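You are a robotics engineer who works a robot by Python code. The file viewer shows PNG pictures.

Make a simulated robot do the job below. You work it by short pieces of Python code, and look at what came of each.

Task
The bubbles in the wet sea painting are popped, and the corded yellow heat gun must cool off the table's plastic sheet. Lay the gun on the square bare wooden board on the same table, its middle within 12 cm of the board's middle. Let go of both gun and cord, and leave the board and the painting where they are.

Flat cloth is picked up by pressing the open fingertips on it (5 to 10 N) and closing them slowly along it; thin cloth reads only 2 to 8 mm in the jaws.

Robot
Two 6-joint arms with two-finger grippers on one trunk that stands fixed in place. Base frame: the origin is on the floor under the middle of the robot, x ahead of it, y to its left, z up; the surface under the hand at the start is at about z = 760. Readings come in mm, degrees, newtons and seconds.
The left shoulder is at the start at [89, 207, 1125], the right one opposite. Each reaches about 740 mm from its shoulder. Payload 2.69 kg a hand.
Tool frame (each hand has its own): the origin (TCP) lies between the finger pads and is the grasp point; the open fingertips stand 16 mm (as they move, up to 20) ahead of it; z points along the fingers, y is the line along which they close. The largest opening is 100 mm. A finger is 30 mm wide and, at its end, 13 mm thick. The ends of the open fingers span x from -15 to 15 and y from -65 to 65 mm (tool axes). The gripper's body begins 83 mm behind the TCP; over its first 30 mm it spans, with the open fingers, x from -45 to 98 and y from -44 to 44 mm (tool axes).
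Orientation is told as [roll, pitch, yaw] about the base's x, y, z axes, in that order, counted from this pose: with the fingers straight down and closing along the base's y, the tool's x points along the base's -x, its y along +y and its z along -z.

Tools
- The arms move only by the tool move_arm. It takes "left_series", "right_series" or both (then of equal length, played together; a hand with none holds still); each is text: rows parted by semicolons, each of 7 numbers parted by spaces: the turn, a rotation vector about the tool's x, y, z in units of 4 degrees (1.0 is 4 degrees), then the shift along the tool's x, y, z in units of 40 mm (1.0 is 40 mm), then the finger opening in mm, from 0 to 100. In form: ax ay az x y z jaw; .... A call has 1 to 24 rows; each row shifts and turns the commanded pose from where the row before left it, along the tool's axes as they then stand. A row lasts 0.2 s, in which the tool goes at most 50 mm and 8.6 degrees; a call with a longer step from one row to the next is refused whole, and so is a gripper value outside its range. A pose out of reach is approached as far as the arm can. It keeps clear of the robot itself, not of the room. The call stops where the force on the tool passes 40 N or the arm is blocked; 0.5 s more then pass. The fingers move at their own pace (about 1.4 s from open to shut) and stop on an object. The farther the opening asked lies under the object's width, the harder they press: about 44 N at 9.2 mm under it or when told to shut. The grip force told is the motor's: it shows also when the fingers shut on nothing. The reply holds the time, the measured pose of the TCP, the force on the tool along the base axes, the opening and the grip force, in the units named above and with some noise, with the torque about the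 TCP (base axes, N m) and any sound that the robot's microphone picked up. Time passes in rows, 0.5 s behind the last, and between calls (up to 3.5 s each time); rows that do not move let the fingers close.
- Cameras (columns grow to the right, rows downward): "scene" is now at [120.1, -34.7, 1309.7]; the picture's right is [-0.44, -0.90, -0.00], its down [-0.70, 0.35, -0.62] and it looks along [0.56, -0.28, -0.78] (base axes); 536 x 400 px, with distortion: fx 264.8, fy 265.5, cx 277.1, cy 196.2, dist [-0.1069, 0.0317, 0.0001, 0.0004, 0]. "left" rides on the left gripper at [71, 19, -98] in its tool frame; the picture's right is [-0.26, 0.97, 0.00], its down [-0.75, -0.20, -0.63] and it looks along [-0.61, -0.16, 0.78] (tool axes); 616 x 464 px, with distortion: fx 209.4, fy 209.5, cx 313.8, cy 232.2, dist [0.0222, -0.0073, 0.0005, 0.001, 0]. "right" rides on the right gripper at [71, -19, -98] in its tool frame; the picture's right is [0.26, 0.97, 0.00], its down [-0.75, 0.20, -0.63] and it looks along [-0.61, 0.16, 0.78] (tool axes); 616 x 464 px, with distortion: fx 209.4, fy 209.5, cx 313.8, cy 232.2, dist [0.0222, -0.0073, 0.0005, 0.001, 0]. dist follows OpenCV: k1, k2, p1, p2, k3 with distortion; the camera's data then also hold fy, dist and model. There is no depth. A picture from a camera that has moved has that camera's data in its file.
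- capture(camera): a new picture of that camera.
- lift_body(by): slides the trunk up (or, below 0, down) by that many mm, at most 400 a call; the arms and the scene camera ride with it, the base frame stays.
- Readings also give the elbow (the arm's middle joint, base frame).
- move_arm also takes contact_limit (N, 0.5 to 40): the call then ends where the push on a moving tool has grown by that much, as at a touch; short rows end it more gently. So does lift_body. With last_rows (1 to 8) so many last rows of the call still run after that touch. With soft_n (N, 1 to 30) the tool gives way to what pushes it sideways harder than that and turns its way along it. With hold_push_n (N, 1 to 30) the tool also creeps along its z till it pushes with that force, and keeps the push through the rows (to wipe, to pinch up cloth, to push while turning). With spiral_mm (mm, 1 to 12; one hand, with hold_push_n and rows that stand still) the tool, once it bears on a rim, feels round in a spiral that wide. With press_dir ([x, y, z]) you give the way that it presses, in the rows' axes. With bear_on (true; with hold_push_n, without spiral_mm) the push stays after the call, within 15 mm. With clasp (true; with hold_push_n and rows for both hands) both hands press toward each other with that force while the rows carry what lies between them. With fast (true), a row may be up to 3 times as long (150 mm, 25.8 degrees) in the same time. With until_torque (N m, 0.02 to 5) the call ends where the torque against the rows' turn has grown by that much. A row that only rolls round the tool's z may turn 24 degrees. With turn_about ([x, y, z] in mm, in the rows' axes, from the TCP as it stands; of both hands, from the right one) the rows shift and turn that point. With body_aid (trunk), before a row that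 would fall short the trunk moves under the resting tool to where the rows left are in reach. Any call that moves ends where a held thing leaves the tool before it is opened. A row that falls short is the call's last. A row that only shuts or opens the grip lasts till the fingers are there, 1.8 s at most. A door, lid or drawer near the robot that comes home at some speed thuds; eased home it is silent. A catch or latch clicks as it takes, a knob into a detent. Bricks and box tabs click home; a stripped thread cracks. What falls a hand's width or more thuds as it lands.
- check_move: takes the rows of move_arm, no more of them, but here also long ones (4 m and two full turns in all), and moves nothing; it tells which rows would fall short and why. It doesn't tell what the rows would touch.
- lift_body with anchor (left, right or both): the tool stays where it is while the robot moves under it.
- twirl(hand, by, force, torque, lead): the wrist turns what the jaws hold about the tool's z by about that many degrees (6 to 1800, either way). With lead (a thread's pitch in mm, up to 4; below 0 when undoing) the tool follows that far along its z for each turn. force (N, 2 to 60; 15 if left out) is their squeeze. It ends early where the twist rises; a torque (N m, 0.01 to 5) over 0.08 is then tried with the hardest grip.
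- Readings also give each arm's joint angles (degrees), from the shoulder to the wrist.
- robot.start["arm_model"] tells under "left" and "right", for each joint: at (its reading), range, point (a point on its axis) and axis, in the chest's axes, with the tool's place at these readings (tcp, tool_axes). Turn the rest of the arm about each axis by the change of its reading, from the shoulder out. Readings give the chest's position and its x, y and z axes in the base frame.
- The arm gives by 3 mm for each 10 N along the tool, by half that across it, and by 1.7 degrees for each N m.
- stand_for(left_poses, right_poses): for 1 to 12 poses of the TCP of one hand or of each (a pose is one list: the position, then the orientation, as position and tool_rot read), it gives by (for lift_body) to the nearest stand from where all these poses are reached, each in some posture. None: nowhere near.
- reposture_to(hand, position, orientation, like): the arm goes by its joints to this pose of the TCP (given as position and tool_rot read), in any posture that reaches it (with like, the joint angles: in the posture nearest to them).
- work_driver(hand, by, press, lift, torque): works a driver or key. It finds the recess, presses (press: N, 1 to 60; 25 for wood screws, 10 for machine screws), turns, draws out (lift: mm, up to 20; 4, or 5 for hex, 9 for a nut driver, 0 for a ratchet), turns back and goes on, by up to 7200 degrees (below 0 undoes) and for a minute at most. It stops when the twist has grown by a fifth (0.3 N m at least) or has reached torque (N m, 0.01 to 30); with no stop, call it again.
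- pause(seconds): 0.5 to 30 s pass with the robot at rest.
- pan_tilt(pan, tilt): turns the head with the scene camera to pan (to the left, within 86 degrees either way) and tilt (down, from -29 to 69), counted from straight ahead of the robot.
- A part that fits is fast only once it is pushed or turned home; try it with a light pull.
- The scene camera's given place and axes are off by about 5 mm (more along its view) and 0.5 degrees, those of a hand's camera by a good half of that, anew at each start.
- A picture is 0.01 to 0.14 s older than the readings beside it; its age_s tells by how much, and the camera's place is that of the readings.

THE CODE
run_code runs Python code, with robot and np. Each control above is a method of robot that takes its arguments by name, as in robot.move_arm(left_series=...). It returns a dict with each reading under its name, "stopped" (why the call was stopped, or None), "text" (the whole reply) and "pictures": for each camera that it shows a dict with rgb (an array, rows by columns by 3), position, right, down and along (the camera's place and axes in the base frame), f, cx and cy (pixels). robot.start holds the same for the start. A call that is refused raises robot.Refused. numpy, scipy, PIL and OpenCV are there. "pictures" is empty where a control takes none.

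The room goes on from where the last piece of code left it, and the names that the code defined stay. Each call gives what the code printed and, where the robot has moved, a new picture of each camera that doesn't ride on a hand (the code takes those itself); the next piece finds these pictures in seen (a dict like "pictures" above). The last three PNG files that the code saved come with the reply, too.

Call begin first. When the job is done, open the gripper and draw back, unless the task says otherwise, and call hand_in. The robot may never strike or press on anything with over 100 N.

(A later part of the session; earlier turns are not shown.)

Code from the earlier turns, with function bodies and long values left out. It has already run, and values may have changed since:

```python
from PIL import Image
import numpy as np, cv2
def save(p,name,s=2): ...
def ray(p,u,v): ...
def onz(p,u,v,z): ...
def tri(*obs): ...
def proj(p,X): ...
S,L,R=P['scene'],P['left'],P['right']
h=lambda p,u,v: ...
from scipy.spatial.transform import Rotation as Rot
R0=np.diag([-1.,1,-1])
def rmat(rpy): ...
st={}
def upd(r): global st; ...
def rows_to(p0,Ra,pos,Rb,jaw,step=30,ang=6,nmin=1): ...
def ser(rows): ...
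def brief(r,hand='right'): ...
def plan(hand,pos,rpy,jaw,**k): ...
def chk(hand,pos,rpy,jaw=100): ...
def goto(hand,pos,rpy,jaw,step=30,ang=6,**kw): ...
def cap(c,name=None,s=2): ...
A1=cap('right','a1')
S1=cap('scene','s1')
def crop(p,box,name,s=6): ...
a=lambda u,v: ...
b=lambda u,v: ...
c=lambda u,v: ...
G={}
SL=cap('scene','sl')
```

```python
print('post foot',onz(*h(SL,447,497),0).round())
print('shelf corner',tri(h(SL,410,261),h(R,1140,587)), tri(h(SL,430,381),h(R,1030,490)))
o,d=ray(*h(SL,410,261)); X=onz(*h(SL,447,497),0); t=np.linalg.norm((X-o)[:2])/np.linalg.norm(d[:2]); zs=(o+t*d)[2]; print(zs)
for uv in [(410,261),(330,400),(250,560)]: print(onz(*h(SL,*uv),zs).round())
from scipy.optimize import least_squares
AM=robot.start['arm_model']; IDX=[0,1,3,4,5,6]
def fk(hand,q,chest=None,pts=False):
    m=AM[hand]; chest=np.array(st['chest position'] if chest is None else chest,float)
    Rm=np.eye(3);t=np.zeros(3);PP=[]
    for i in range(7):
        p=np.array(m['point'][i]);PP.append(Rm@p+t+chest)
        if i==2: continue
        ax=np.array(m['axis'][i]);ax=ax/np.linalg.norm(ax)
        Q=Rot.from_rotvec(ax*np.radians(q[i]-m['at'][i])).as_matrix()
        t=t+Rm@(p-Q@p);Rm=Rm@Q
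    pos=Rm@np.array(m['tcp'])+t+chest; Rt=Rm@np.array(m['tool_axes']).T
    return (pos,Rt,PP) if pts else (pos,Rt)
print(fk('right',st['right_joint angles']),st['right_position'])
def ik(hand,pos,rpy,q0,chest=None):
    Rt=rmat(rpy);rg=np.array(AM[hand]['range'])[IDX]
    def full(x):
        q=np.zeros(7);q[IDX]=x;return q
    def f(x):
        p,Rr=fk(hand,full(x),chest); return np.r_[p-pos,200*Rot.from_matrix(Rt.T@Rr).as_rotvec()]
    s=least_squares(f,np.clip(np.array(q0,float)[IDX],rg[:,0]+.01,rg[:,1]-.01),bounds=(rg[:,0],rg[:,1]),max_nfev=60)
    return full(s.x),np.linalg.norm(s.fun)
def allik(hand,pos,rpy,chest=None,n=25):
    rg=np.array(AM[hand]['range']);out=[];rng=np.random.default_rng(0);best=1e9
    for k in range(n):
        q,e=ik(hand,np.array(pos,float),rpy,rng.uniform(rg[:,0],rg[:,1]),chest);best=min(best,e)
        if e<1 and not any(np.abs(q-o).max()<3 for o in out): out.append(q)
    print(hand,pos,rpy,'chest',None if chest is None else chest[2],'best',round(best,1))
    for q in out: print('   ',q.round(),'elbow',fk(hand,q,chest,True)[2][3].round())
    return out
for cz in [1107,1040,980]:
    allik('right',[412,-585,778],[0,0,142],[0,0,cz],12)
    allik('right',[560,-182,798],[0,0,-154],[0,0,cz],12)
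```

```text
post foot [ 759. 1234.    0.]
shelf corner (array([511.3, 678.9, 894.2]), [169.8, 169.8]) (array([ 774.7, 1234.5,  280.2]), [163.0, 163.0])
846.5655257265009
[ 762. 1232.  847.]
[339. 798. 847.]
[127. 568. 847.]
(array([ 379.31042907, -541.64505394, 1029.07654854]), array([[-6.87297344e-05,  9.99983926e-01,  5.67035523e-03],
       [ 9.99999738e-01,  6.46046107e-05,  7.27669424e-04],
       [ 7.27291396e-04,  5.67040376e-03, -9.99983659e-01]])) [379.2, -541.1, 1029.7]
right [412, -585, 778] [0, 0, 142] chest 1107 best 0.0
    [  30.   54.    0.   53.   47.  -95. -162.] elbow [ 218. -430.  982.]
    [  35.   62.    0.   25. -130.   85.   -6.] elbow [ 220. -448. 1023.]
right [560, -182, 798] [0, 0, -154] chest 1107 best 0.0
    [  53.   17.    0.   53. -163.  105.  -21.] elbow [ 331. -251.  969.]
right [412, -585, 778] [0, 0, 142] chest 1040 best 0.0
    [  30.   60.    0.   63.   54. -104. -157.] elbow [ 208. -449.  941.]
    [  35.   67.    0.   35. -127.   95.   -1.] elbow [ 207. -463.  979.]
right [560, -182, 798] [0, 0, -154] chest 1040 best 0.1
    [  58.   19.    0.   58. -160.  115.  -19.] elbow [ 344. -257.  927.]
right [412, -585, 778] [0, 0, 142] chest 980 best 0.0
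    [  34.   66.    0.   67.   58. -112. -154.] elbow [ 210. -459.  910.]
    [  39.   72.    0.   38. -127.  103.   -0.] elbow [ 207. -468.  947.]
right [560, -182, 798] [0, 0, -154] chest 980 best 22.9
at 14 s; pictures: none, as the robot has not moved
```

```python
def rpy_of(Rt): return Rot.from_matrix(Rt@R0.T).as_euler('xyz',degrees=True)
for q in [[90,40,0,35,-155,100,-140],[90,45,0,45,-150,100,-140]]:
    p,Rt,PP=fk('left',q,None,True);print(p.round(),rpy_of(Rt).round(),PP[3].round(),PP[5].round())
q=np.array([35,62,0,25,-130,85,-6.])
for cz in [1060,1107,1150]:
  print('chest',cz)
  for pos,yaw in [([412,-585,776],142),([412,-585,830],142),([412,-585,880],142),([440,-490,860],158),([480,-390,860],174),([520,-290,860],190),([560,-182,860],206),([560,-182,798],206),([560,-182,900],206)]:
    q,e=ik('right',np.array(pos,float),[0,0,yaw],q,[0,0,cz]);print(pos,yaw,q.round(),round(e,1))
```

```text
[ 656.  295. 1141.] [-23. -20.  52.] [ 353.  304. 1184.] [ 553.  292. 1318.]
[ 646.  311. 1205.] [-32. -27.  54.] [ 343.  326. 1190.] [ 512.  309. 1360.]
chest 1060
[412, -585, 776] 142 [  34.   66.    0.   33. -128.   92.   -2.] 0.0
[412, -585, 830] 142 [  36.   70.    0.   37. -127.   99.   -0.] 0.0
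[412, -585, 880] 142 [  41.   73.    0.   38. -128.  106.   -0.] 0.0
[440, -490, 860] 158 [  36.   66.    0.   61. -124.  111.    5.] 0.0
[480, -390, 860] 174 [  41.   54.    0.   72. -129.  115.    3.] 12.1
[520, -290, 860] 190 [  49.   39.    0.   70. -139.  115.   -6.] 29.5
[560, -182, 860] 206 [  64.   21.    0.   51. -157.  115.  -20.] 16.9
[560, -182, 798] 206 [  56.   18.    0.   57. -161.  112.  -19.] 0.0
[560, -182, 900] 206 [  74.   22.    0.   38. -158.  115.  -22.] 28.4
chest 1107
[412, -585, 776] 142 [  35.   61.    0.   24. -130.   84.   -6.] 0.0
[412, -585, 830] 142 [  34.   66.    0.   34. -128.   93.   -2.] 0.0
[412, -585, 880] 142 [  37.   70.    0.   38. -127.  100.   -0.] 0.0
[440, -490, 860] 158 [  32.   63.    0.   60. -125.  105.    5.] 0.0
[480, -390, 860] 174 [  38.   50.    0.   70. -135.  113.    1.] 0.0
[520, -290, 860] 190 [  46.   35.    0.   69. -146.  115.   -8.] 8.9
[560, -182, 860] 206 [  57.   19.    0.   58. -160.  114.  -19.] 0.0
[560, -182, 798] 206 [  53.   17.    0.   53. -163.  105.  -21.] 0.0
[560, -182, 900] 206 [  63.   21.    0.   52. -158.  115.  -20.] 14.4
chest 1150
[412, -585, 776] 142 [  43.   57.    0.    2. -135.   71.  -16.] 1.4
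[412, -585, 830] 142 [  34.   62.    0.   27. -130.   86.   -5.] 0.0
[412, -585, 880] 142 [  34.   67.    0.   34. -127.   94.   -2.] 0.0
[440, -490, 860] 158 [  29.   59.    0.   58. -128.   99.    3.] 0.0
[480, -390, 860] 174 [  35.   47.    0.   67. -138.  107.   -0.] 0.0
[520, -290, 860] 190 [  43.   32.    0.   67. -150.  112.   -9.] 0.0
[560, -182, 860] 206 [  54.   17.    0.   55. -162.  108.  -20.] 0.0
[560, -182, 798] 206 [  51.   15.    0.   46. -164.   96.  -22.] 0.2
[560, -182, 900] 206 [  57.   19.    0.   58. -160.  114.  -19.] 0.0
at 14 s; pictures: none, as the robot has not moved
```

```python
q=[85,38,0,40,-152,100,-140]
p,Rt,PP=fk('left',q,None,True);print(p.round(),rpy_of(Rt).round(),PP[3].round())
try:
    r=upd(robot.reposture_to(hand='left',position=[float(x) for x in p],orientation=[float(x) for x in rpy_of(Rt)],like=q));brief(r,'left');print(r['left_elbow'],r['chest position'])
except robot.Refused as e: print('refused',e)
allik('right',[400,-575,960],[0,0,142],None,15)
```

```text
[ 659.  275. 1112.] [-23. -19.  49.] [ 359.  303. 1157.]
15.6 stop: None pos [658.3, 275.6, 1112.3] rot [-22.6, -19.4, 48.4] F [-0.5, -0.2, 0.0] T [0.02, -0.02, -0.04] w 100.1 g 0.1 q [84.8, 38.1, 0.0, 40.5, -151.8, 100.3, -140.0]
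[358.4, 304.9, 1155.6] [-0.4, -1.0, 1106.2]
right [400, -575, 960] [0, 0, 142] chest None best 0.0
    [  40.   77.    0.   46. -123.  111.    4.] elbow [ 194. -477. 1095.]
at 16 s; pictures: scene
```

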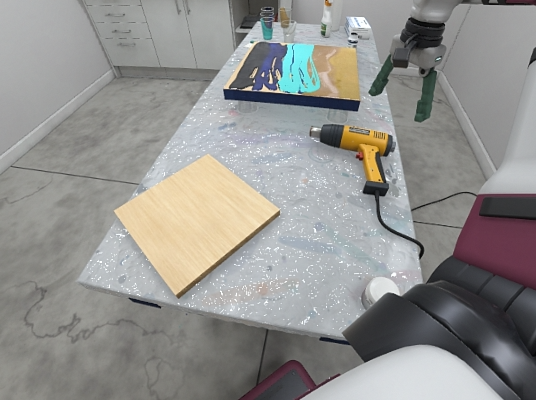

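```python
SB0=cap('scene','sb0')
r=upd(robot.lift_body(by=60));brief(r);print(r['chest position'])
qs=allik('right',[400,-575,1010],[0,0,142],None,10)
qt=[q for q in qs if q[4]<-100][0]
q0=np.array(st['right_joint angles'])
for t in np.linspace(0,1,6):
    p,Rt,PP=fk('right',q0+(qt-q0)*t,None,True);print(p.round(),PP[3].round())
try:
    r=upd(robot.reposture_to(hand='right',position=[400,-575,1010],orientation=[0,0,142],like=[float(x) for x in qt]));brief(r);print(r['right_elbow'],r['chest position'])
except robot.Refused as e: print('refused',e)
A2=cap('right','a2')
```

```text
16.9 stop: None pos [379.8, -541.1, 1087.9] rot [0.2, 0.0, -90.0] F [-0.3, -0.3, -0.4] T [-0.04, -0.04, 0.0] w 100.0 g 0.1 q [-43.0, 134.0, 0.0, 55.8, -30.0, 77.4, -127.2]
[0.8, -0.7, 1166.8]
right [400, -575, 1010] [0, 0, 142] chest None best 0.0
    [  38.   77.    0.   46. -122.  109.    5.] elbow [ 192. -478. 1150.]
[ 381. -542. 1089.] [ 166. -434. 1320.]
[ 339. -584. 1106.] [ 121. -461. 1304.]
[ 313. -612. 1091.] [  98. -483. 1266.]
[ 314. -621. 1058.] [ 103. -495. 1218.]
[ 346. -609. 1025.] [ 137. -495. 1175.]
[ 400. -575. 1010.] [ 192. -478. 1150.]
19.8 stop: None pos [399.6, -575.3, 1009.6] rot [-0.1, -0.1, 141.7] F [-0.5, -0.3, 0.4] T [0.0, 0.0, -0.02] w 100.0 g 0.2 q [37.6, 76.6, 0.0, 46.1, -121.9, 109.3, 4.6]
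[192.2, -476.7, 1152.8] [1.2, -1.2, 1168.2]
at 20 s; pictures: scene, sb0.png, a2.png
```

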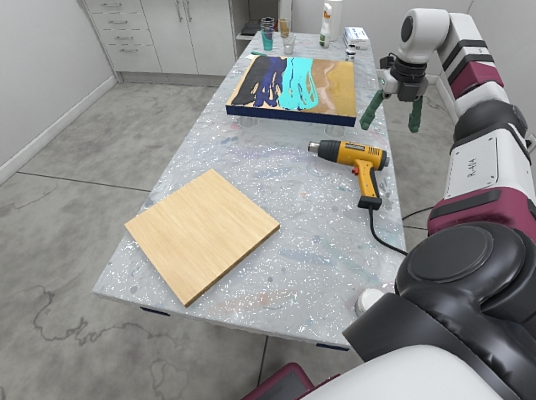

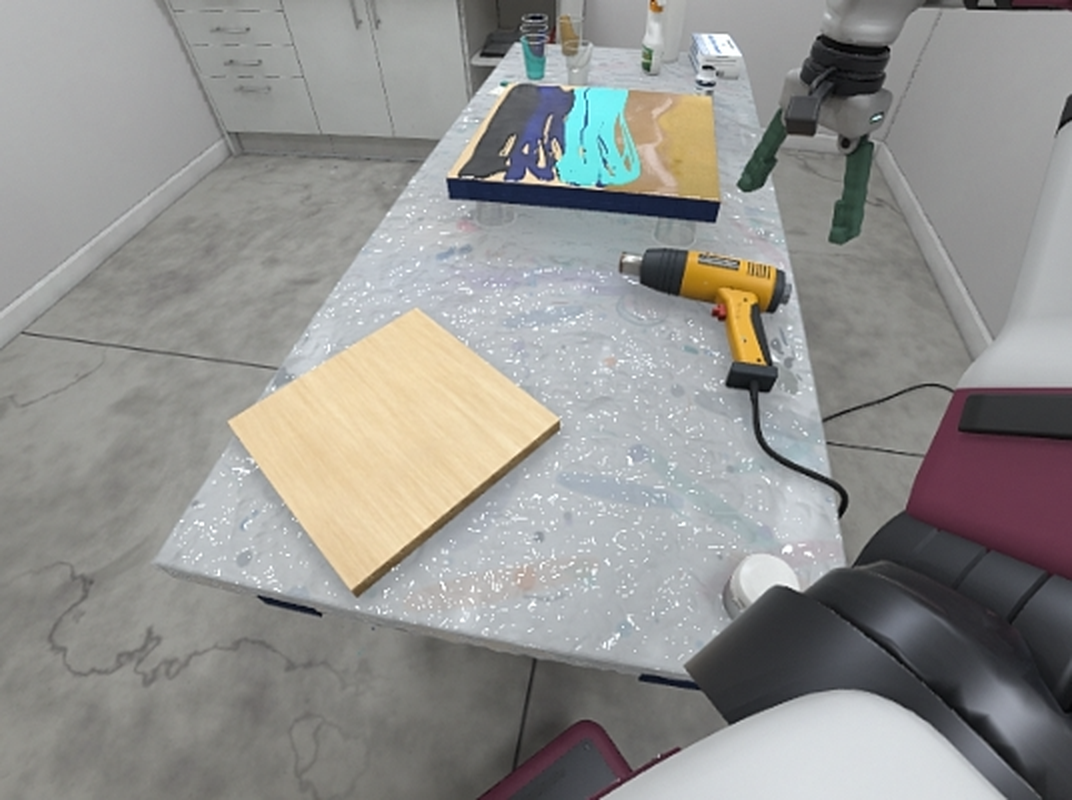

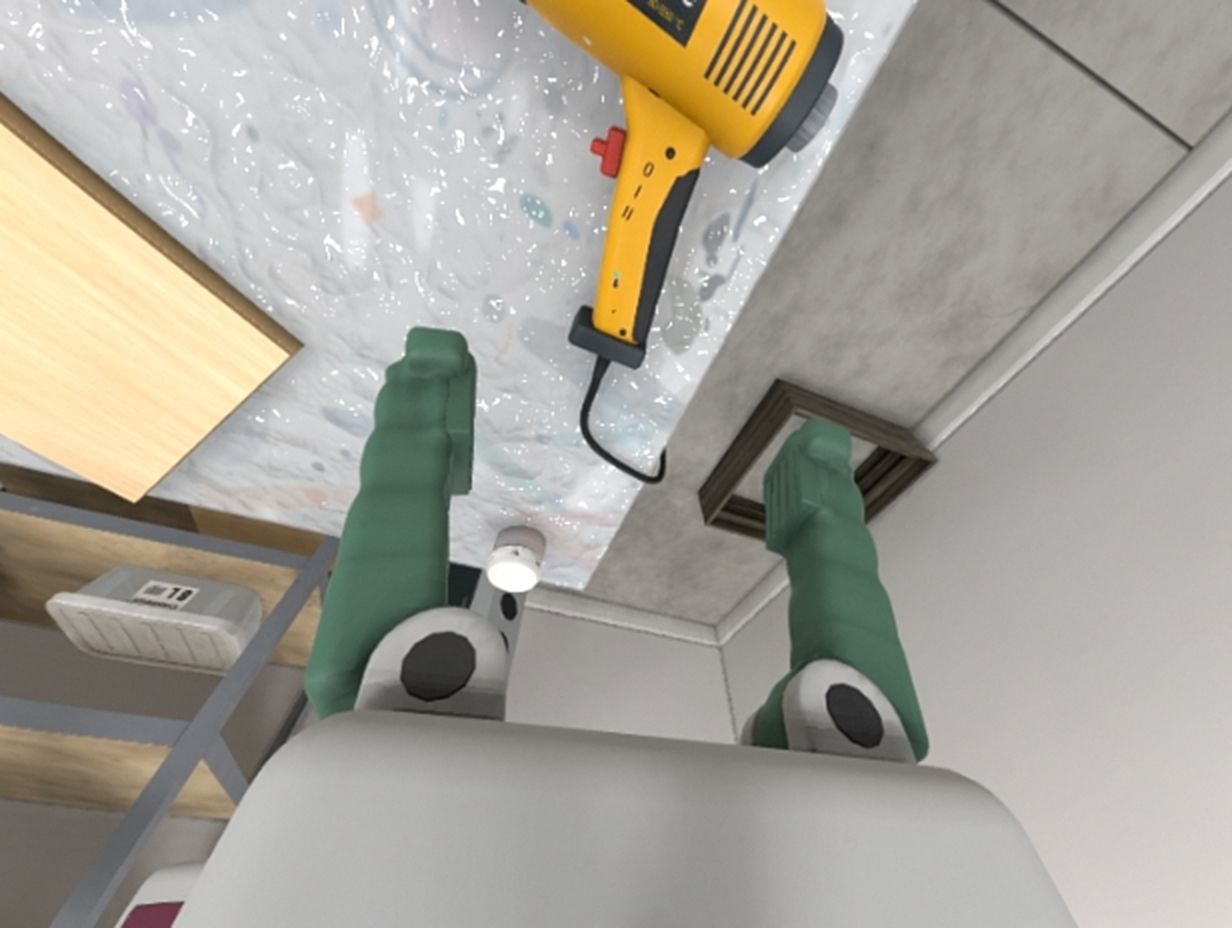

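```python
r=upd(robot.lift_body(by=-70));brief(r);print(r['chest position'])
r=goto('right',[408,-580,870],[0,0,142],85,step=20)
A3=cap('right','a3')
crop(A2,(270,20,380,200),'c1.png',5)
```

```text
21.2 stop: None pos [399.3, -575.0, 940.5] rot [-0.1, 0.0, 141.8] F [-0.5, 0.4, 0.3] T [0.05, -0.05, 0.0] w 100.0 g 0.1 q [37.9, 76.7, 0.0, 45.9, -122.1, 109.4, 4.3]
[-0.7, 0.6, 1097.3]
22.6 stop: None pos [407.0, -579.1, 869.3] rot [0.0, -0.2, 142.2] F [-0.6, -0.7, -0.2] T [-0.01, 0.0, 0.0] w 84.6 g 0.1 q [33.4, 70.8, 0.0, 42.2, -123.8, 100.5, 2.3]
at 23 s; pictures: scene, a3.png, c1.png
```

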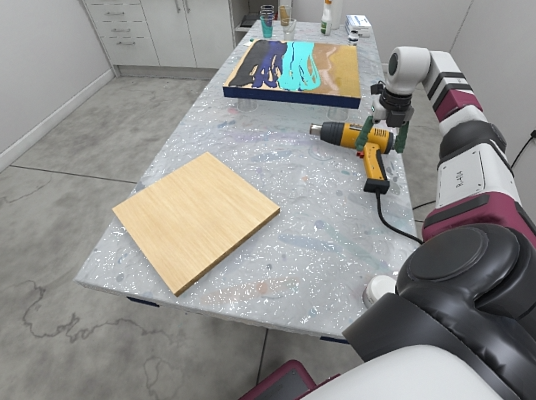

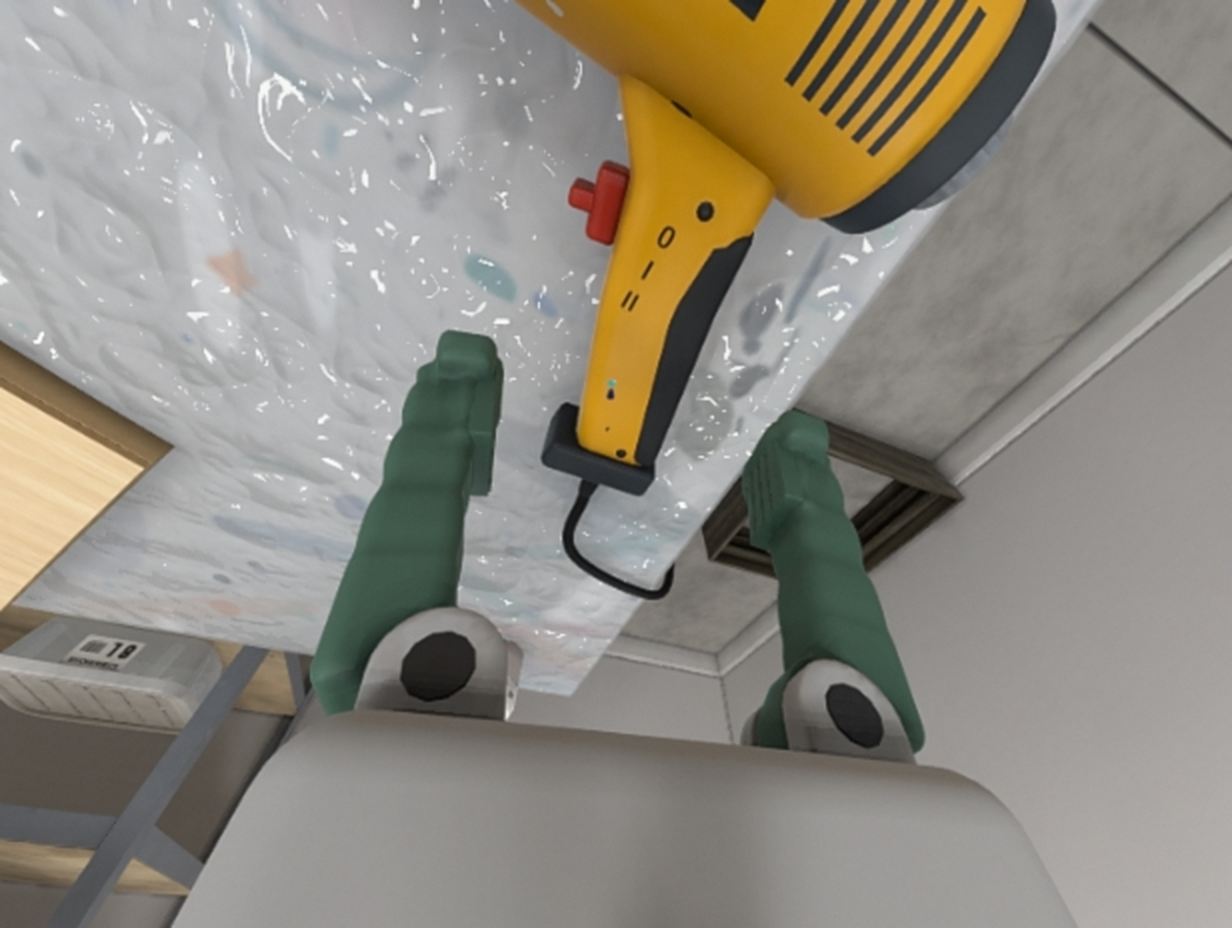

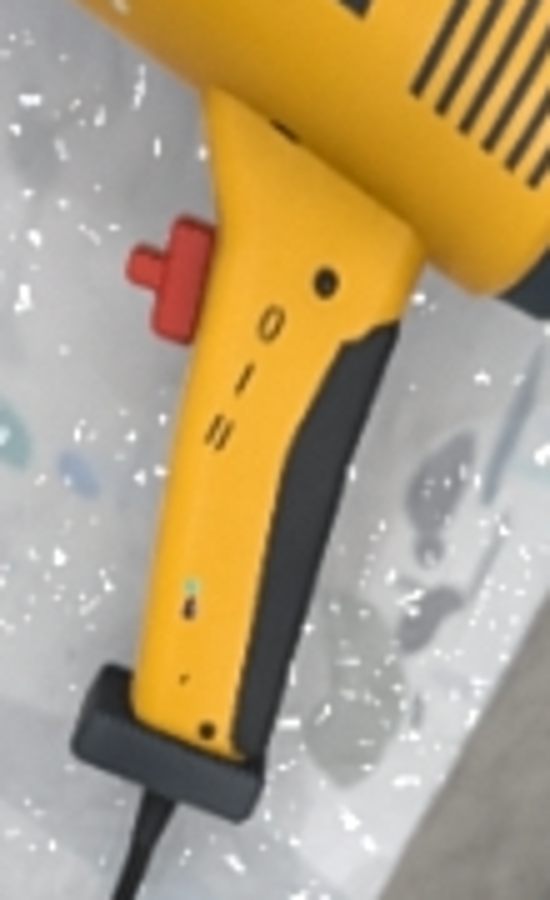

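```python
a2=lambda u,v:(A2,270+(u+.5)/5-.5,20+(v+.5)/5-.5)
print('screw_top',tri(h(A3,705,211),a2(325,283),a(406,551),b(417,438)))
print('screw_low',tri(h(A3,621,454),a2(207,731),a(196,260),b(590,221)))
print('spot',tri(h(A3,611,393),a2(189,607),a(302,328),b(582,323)))
print('II',tri(h(A3,629,301),a2(218,433),a(390,441),b(522,412)))
print('0',tri(h(A3,666,237),a2(271,325),a(415,511),b(465,442)))
print('switch low',tri(h(A3,598,238),a2(172,338),a(452,428)))
T0=np.array(st['right_position']);RT=rmat(st['right_tool_rot'])
for n,uv in dict(f1=(613,245),f2=(596,330),f3=(580,420),b1=(750,245),b2=(700,340),b3=(660,450),sw=(598,240),swtip=(572,200),foot1=(575,405),foot2=(655,468),cap=(850,232)).items():
    for z in (780,790):
        X=onz(*h(A3,*uv),z);print(n,z,X.round(),(RT.T@(X-T0)).round(1))
```

```text
screw_top (array([ 445.6, -618.6,  807.7]), [2.0, 2.3, 2.1, 3.4])
screw_low (array([ 357.5, -550.5,  797.6]), [2.3, 2.6, 3.0, 3.7])
spot (array([ 392.3, -560.4,  799.3]), [2.4, 2.4, 2.8, 3.5])
II (array([ 428.1, -584.5,  804.7]), [2.1, 2.4, 2.8, 3.7])
0 (array([ 443.4, -604.3,  807.1]), [2.2, 2.5, 2.4, 3.6])
switch low (array([ 448.9, -581.6,  794.9]), [1.1, 1.6, 2.4])
f1 780 [ 442. -585.  780.] [ 31.4 -16.5  89.2]
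f1 790 [ 443. -586.  790.] [ 33.5 -16.7  79.2]
f2 780 [ 413. -564.  780.] [ -4.3 -15.7  89.3]
f2 790 [ 416. -566.  790.] [ -0.4 -15.9  79.3]
f3 780 [ 372. -535.  780.] [-54.  -13.5  89.5]
f3 790 [ 378. -539.  790.] [-47.4 -13.8  79.5]
b1 780 [ 420. -636.  780.] [45.6 36.6 89.1]
b1 790 [ 423. -634.  790.] [46.9 33.5 79.1]
b2 780 [ 390. -606.  780.] [ 3.6 31.7 89.3]
b2 790 [ 395. -606.  790.] [ 7.1 28.9 79.3]
b3 780 [ 337. -567.  780.] [-61.9  33.5  89.5]
b3 790 [ 345. -569.  790.] [-54.9  30.6  79.5]
sw 780 [ 446. -580.  780.] [ 31.6 -22.7  89.2]
sw 790 [ 447. -582.  790.] [ 33.6 -22.5  79.2]
swtip 780 [ 462. -577.  780.] [ 42.2 -35.1  89.2]
swtip 790 [ 462. -579.  790.] [ 43.7 -34.3  79.1]
foot1 780 [ 382. -537.  780.] [-45.7 -17.7  89.5]
foot1 790 [ 387. -541.  790.] [-39.5 -17.8  79.4]
foot2 780 [ 326. -560.  780.] [-75.1  34.7  89.6]
foot2 790 [ 334. -563.  790.] [-67.3  31.7  79.5]
cap 780 [ 410. -673.  780.] [59.7 72.4 89.1]
cap 790 [ 413. -669.  790.] [60.3 67.4 79.1]
at 23 s; pictures: none, as the robot has not moved
```

```python
g=T0+RT@np.array([6,7,0]);print(g)
r=goto('right',[g[0],g[1],830],[0,0,142],80,step=15)
r=goto('right',[g[0],g[1],780],[0,0,142],80,step=5,contact_limit=5)
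A4=cap('right','a4')
```

```text
[ 407.45055182 -588.308505    869.27905609]
23.9 stop: None pos [407.3, -587.7, 829.1] rot [0.0, 0.1, 141.8] F [0.6, 0.4, 0.9] T [-0.02, 0.02, 0.05] w 79.8 g 0.1 q [33.5, 67.5, 0.0, 34.9, -126.5, 93.9, -1.7]
26.2 stop: None pos [410.0, -589.5, 781.1] rot [0.0, 0.1, 142.3] F [-0.6, 0.5, 0.5] T [0.02, 0.02, 0.01] w 79.8 g 0.1 q [34.2, 62.9, 0.0, 26.5, -129.3, 86.2, -6.2]
at 26 s; pictures: scene, a4.png
```

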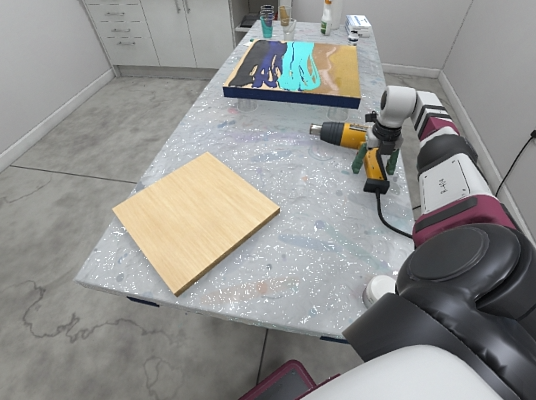

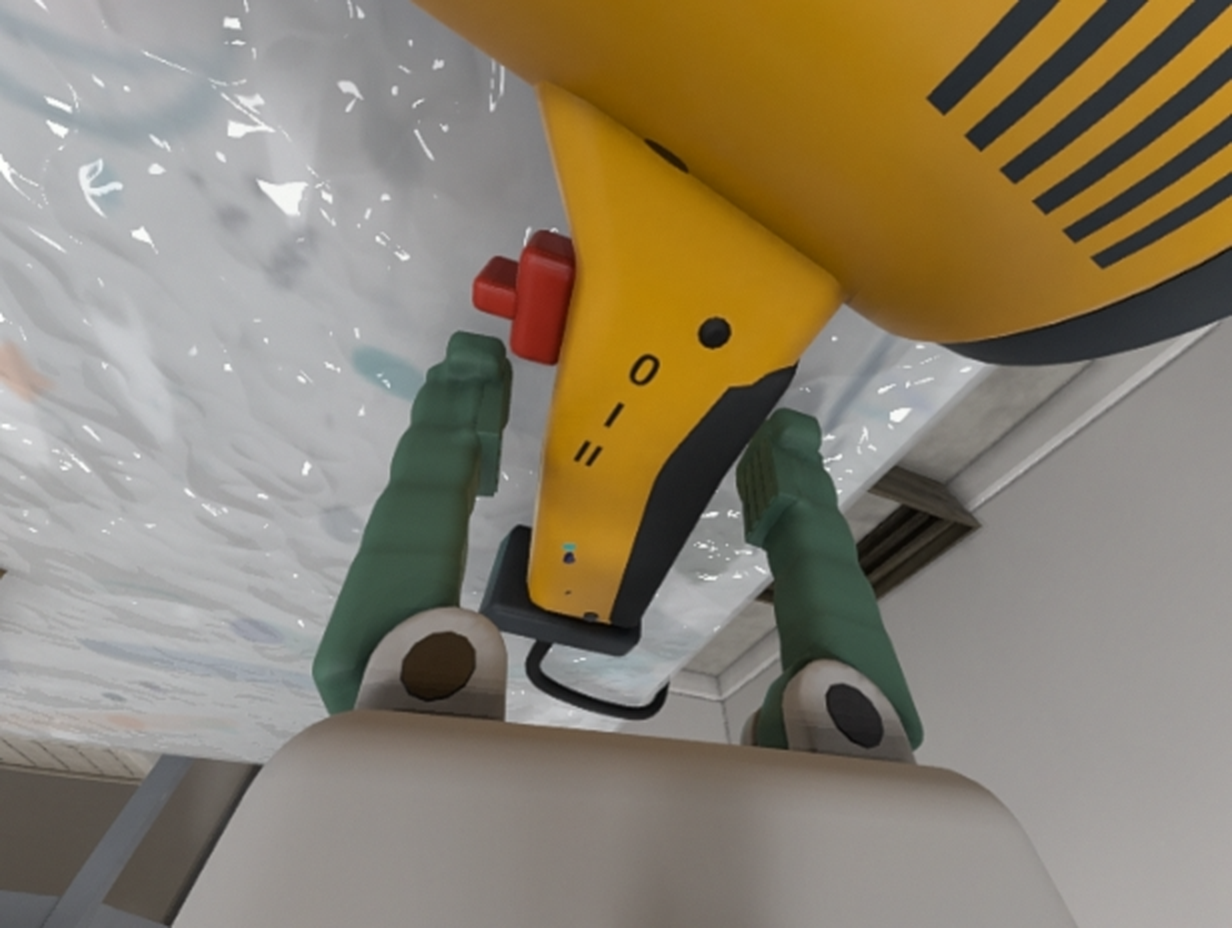

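```python
T0=np.array(st['right_position']);RT=rmat(st['right_tool_rot'])
tl=lambda X:(RT.T@(np.array(X)-T0)).round(1)
for n,o in dict(screw=(h(A4,714,332),h(A3,705,211)),II=(h(A4,587,454),h(A3,629,301)),sw1=(h(A4,553,364),h(A3,609,244)),sw2=(h(A4,513,352),h(A3,588,236)),spot=(h(A4,569,557),h(A3,611,393))).items():
    X,e=tri(*o);print(n,X,e,tl(X))
im=A4['rgb'].copy();im=cv2.resize(im,None,fx=2,fy=2)
for y in (-40,-23,23,40):
    pts=[T0+RT@np.array([x,y,z]) for x,z in [(-15,-18),(15,-18),(15,18),(-15,18)]]
    cv2.polylines(im,[np.round(proj(A4,pts)*2+.5).astype(np.int32)],True,(0,255,255),1)
Image.fromarray(im[200:700,350:900]).resize((1100,1000)).save('o.png')
```

```text
screw [ 442.3 -620.5  798.4] [0.3, 0.3] [ 44.5   4.8 -17.2]
II [ 424.4 -584.6  797.3] [0.4, 0.4] [  8.4 -12.7 -16.2]
sw1 [ 444.  -584.4  786.4] [0.3, 0.3] [ 23.8 -24.8  -5.3]
sw2 [ 450.1 -578.2  787.9] [0.7, 0.7] [ 24.8 -33.5  -6.8]
spot [ 387.9 -560.1  793.7] [0.5, 0.5] [-35.4  -9.7 -12.7]
at 26 s; pictures: o.png
```

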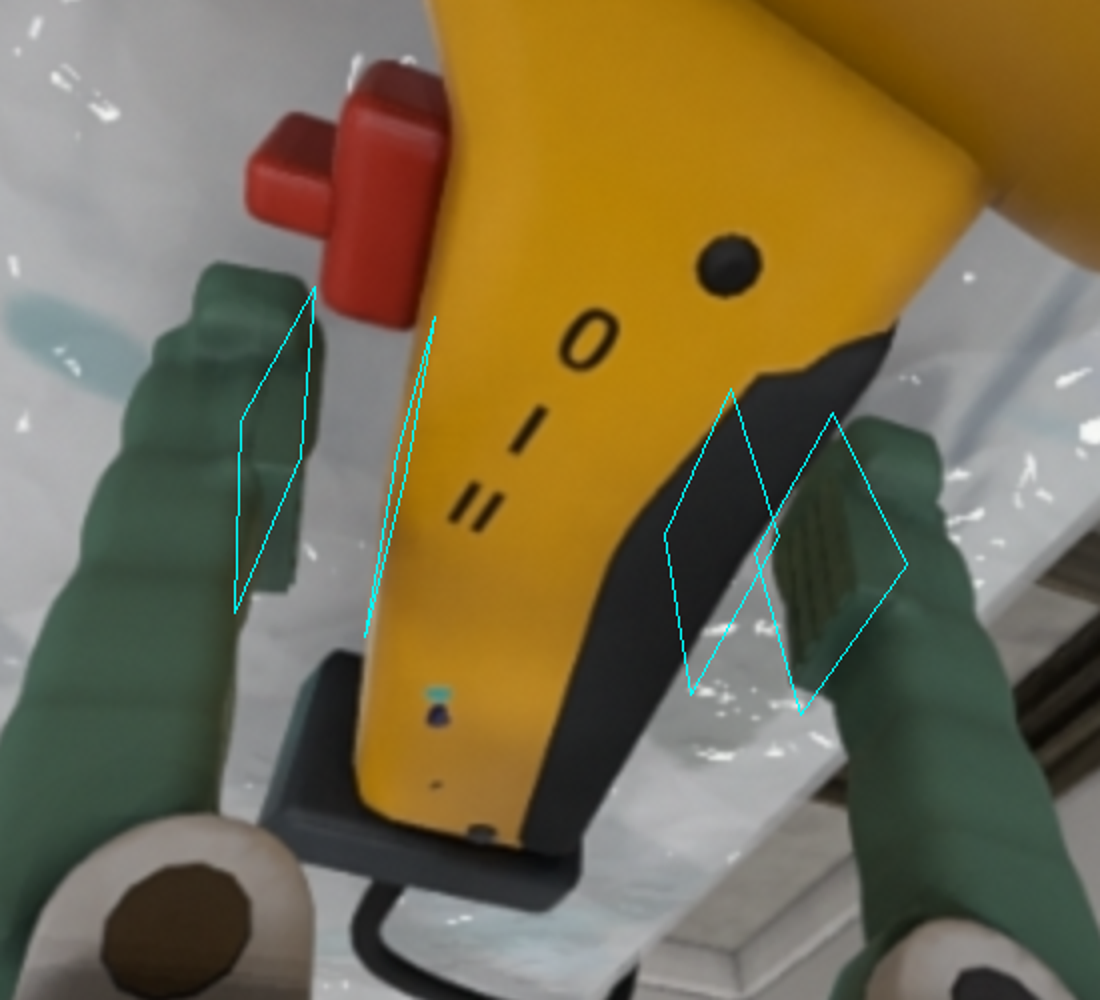

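```python
F0=upd(robot.pause(seconds=1));brief(F0)
r=upd(robot.move_arm(right_series='0 0 0 -0.05 -0.025 0.025 70; 0 0 0 0 0 0 60; 0 0 0 0 0 0 52'));brief(r)
r=upd(robot.move_arm(right_series='0 0 0 0 0 0 0; 0 0 0 0 0 0 0; 0 0 0 0 0 0 0'));brief(r)
A5=cap('right','a5')
```

```text
27.2 stop: None pos [409.7, -589.5, 781.2] rot [0.0, 0.1, 142.3] F [0.1, -0.1, 0.1] T [0.01, 0.0, -0.02] w 79.8 g 0.1 q [34.1, 63.0, 0.0, 26.7, -129.3, 86.3, -6.0]
28.1 stop: None pos [409.3, -586.7, 780.1] rot [0.1, 0.1, 142.3] F [0.4, 1.4, 0.2] T [-0.01, 0.02, 0.01] w 53.7 g 4.3 q [32.6, 63.1, 0.0, 29.2, -128.3, 86.8, -4.6]
29.3 stop: None pos [409.2, -586.8, 780.1] rot [0.0, 0.2, 142.1] F [-0.3, 0.9, 0.1] T [-0.01, -0.14, 0.02] w 53.4 g 38.7 q [32.6, 63.1, 0.0, 29.2, -128.3, 86.8, -4.6]
at 29 s; pictures: scene, a5.png
```

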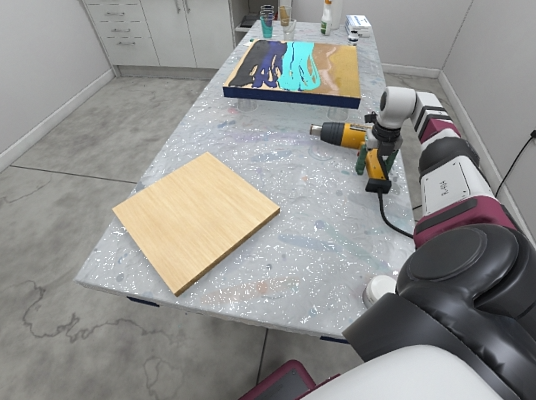

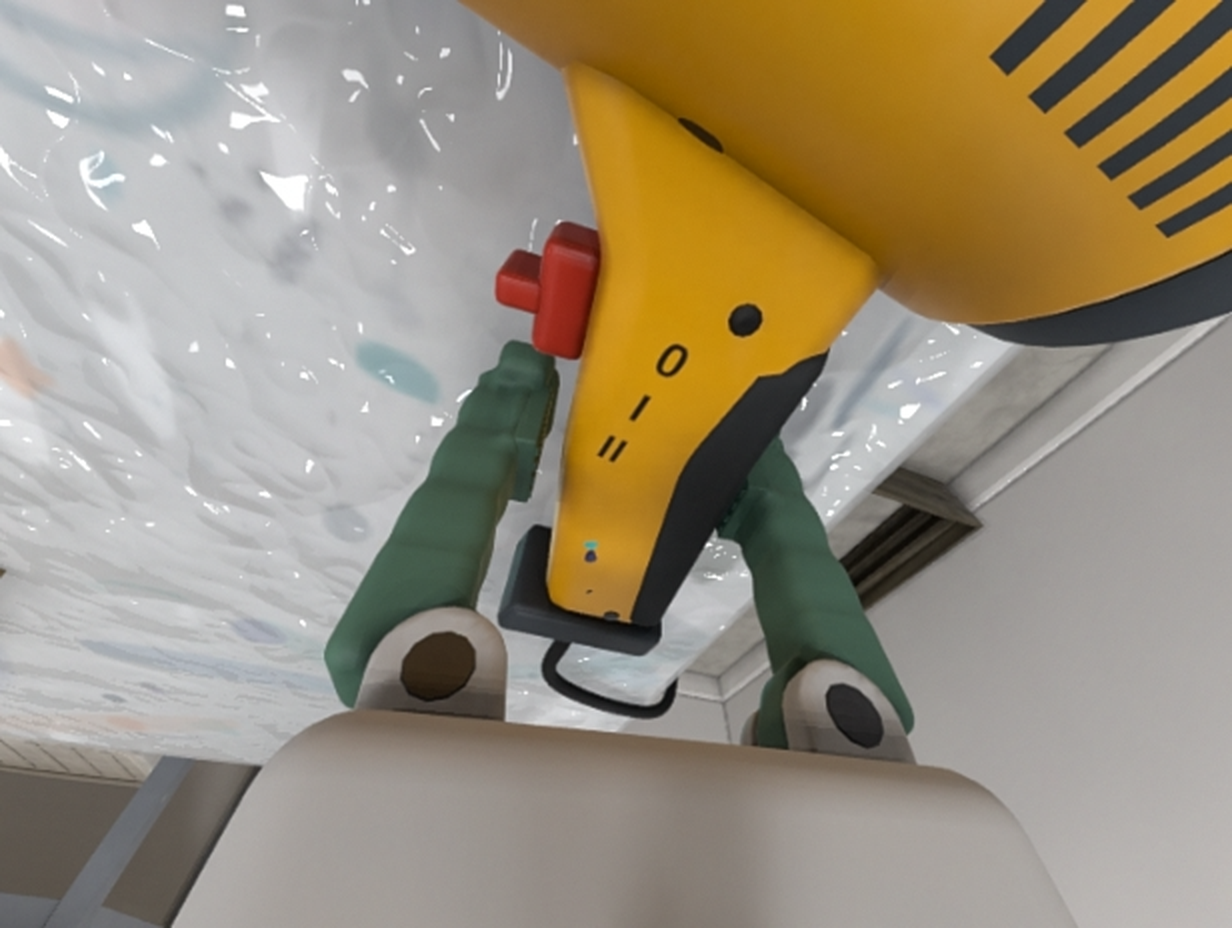

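```python
r=upd(robot.move_arm(right_series='0 0 0 0 0 0 68; 0 0 0 0 0 0 68'));brief(r)
r=upd(robot.move_arm(right_series='0 0 0 -0.1 0 0 68; 0 0 0 -0.1 0 0 68'));brief(r)
for w in (57,52,47):
    r=upd(robot.move_arm(right_series=f'0 0 0 0 0 0 {w}; 0 0 0 0 0 0 {w}'));brief(r)
    if r['right_grasp_force']>10: break
A6=cap('right','a6')
```

```text
30.9 stop: None pos [409.2, -587.2, 779.9] rot [-0.1, 0.2, 142.1] F [0.7, 0.0, -0.2] T [-0.01, -0.03, 0.01] w 67.5 g 0.1 q [32.6, 63.1, 0.0, 29.0, -128.4, 86.7, -4.7]
31.7 stop: None pos [403.4, -580.7, 779.7] rot [0.0, 0.3, 142.2] F [2.2, -1.1, 3.0] T [0.09, -0.05, -0.02] w 67.9 g 0.0 q [28.8, 63.7, 0.0, 34.6, -125.8, 87.6, -1.7]
32.7 stop: None pos [403.5, -581.6, 780.3] rot [0.0, 0.3, 142.3] F [0.6, 1.0, 2.4] T [0.02, 0.02, -0.03] w 57.0 g 0.0 q [29.2, 63.7, 0.0, 34.1, -126.0, 87.8, -2.0]
33.7 stop: None pos [403.1, -581.8, 780.4] rot [0.0, 0.3, 142.3] F [0.0, 1.9, 2.4] T [0.02, 0.03, -0.03] w 51.9 g 0.0 q [29.2, 63.7, 0.0, 34.1, -125.9, 87.8, -2.0]
34.7 stop: None pos [402.8, -580.9, 778.6] rot [0.0, 0.4, 142.3] F [-0.6, 0.8, 2.0] T [-0.04, 0.01, 0.04] w 51.7 g 16.9 q [29.0, 63.7, 0.0, 34.4, -125.9, 87.8, -1.8]
at 35 s; pictures: scene, a6.png
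```

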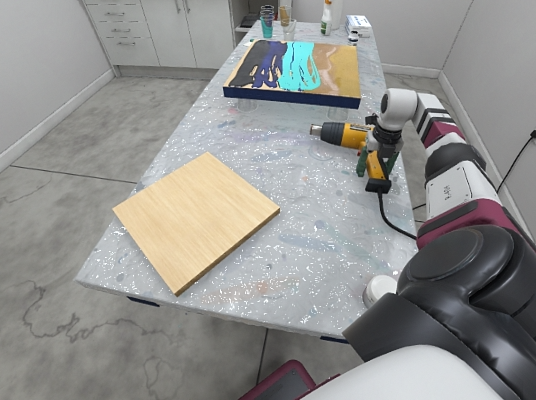

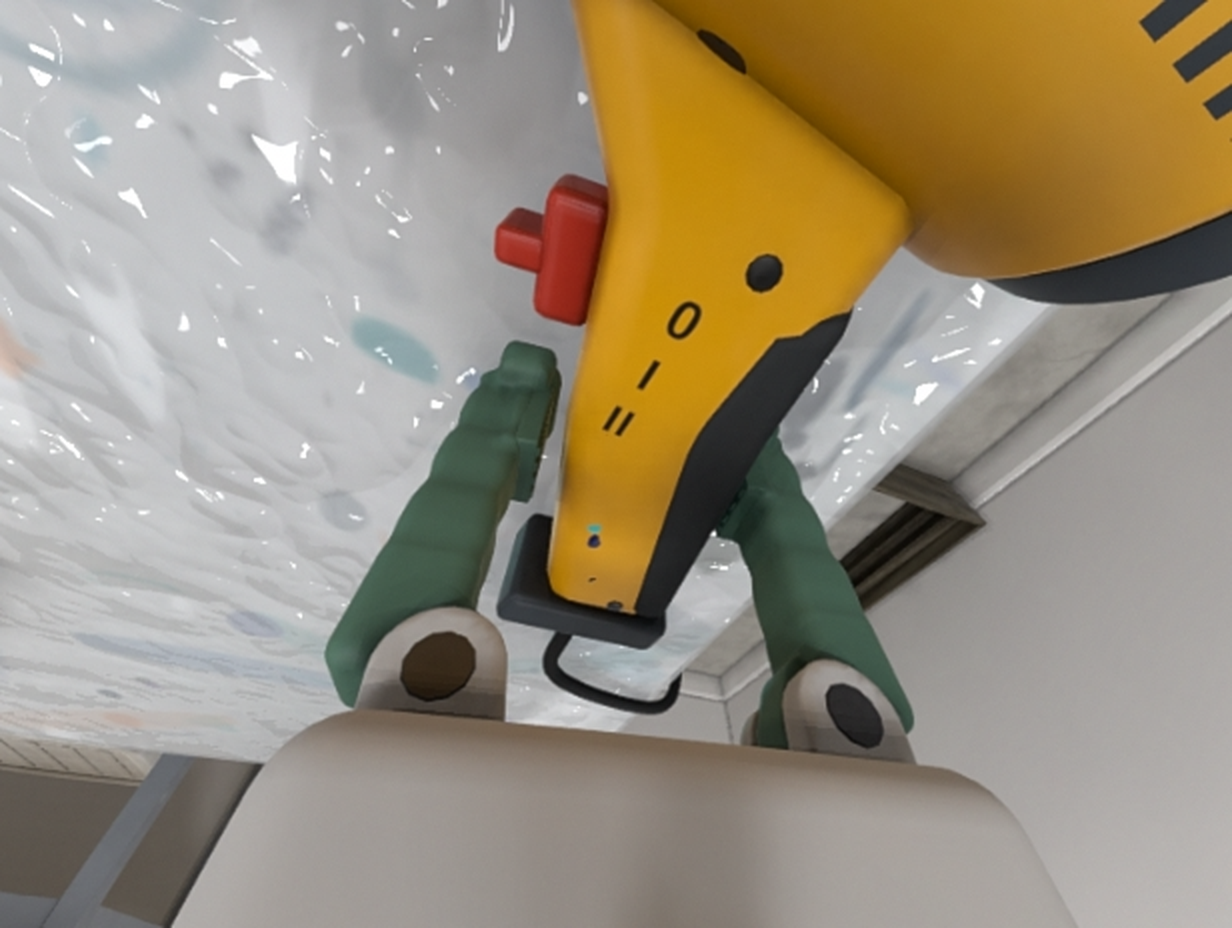

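```python
r=upd(robot.move_arm(right_series='0 0 0 0 0 0 66; 0 0 0 0 0 -0.06 66'));brief(r)
r=upd(robot.move_arm(right_series='0 0 0 0.08 0 0 66; 0 0 0 0.08 0 0 66'));brief(r)
r=upd(robot.move_arm(right_series='0 0 0 0 0 0 56; 0 0 0 0 0 0 50; 0 0 0 0 0 0 0; 0 0 0 0 0 0 0'));brief(r)
A7=cap('right','a7');Tg=np.array(st['right_position']);Rg=rmat(st['right_tool_rot'])
r=upd(robot.move_arm(right_series='; '.join(['0 0 0 0 0 -0.08 0']*6)));brief(r)
r=upd(robot.pause(seconds=1.5));brief(r)
A8=cap('right','a8');S8=cap('scene','s8')
```

```text
35.8 stop: None pos [401.8, -581.3, 781.0] rot [0.0, 0.4, 142.3] F [-0.9, -1.1, -0.3] T [0.02, -0.01, 0.0] w 65.7 g 0.1 q [28.7, 64.0, 0.0, 35.1, -125.6, 88.1, -1.5]
36.5 stop: None pos [406.5, -586.1, 781.6] rot [0.0, 0.3, 142.3] F [-0.9, 0.5, 1.0] T [0.03, 0.0, -0.03] w 65.7 g 0.0 q [31.7, 63.5, 0.0, 30.4, -127.6, 87.3, -4.0]
39.0 stop: None pos [406.9, -586.5, 781.6] rot [0.3, 0.0, 142.2] F [-0.5, 1.6, -0.9] T [-0.01, 0.16, -0.04] w 52.9 g 40.2 q [32.0, 63.4, 0.0, 30.4, -128.0, 87.5, -4.0]
40.6 stop: None pos [406.1, -586.5, 801.0] rot [-0.2, 0.1, 142.2] F [0.7, 0.4, -6.8] T [0.19, 0.43, -0.01] w 52.4 g 39.4 q [31.5, 65.4, 0.0, 33.9, -126.3, 90.4, -2.4]
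42.1 stop: None pos [406.5, -586.4, 800.8] rot [-0.2, 0.0, 142.3] F [-0.4, 0.9, -8.0] T [0.18, 0.47, 0.03] w 52.4 g 39.1 q [31.5, 65.3, 0.0, 33.8, -126.4, 90.4, -2.4]
at 42 s; pictures: scene, a7.png, a8.png, s8.png
```

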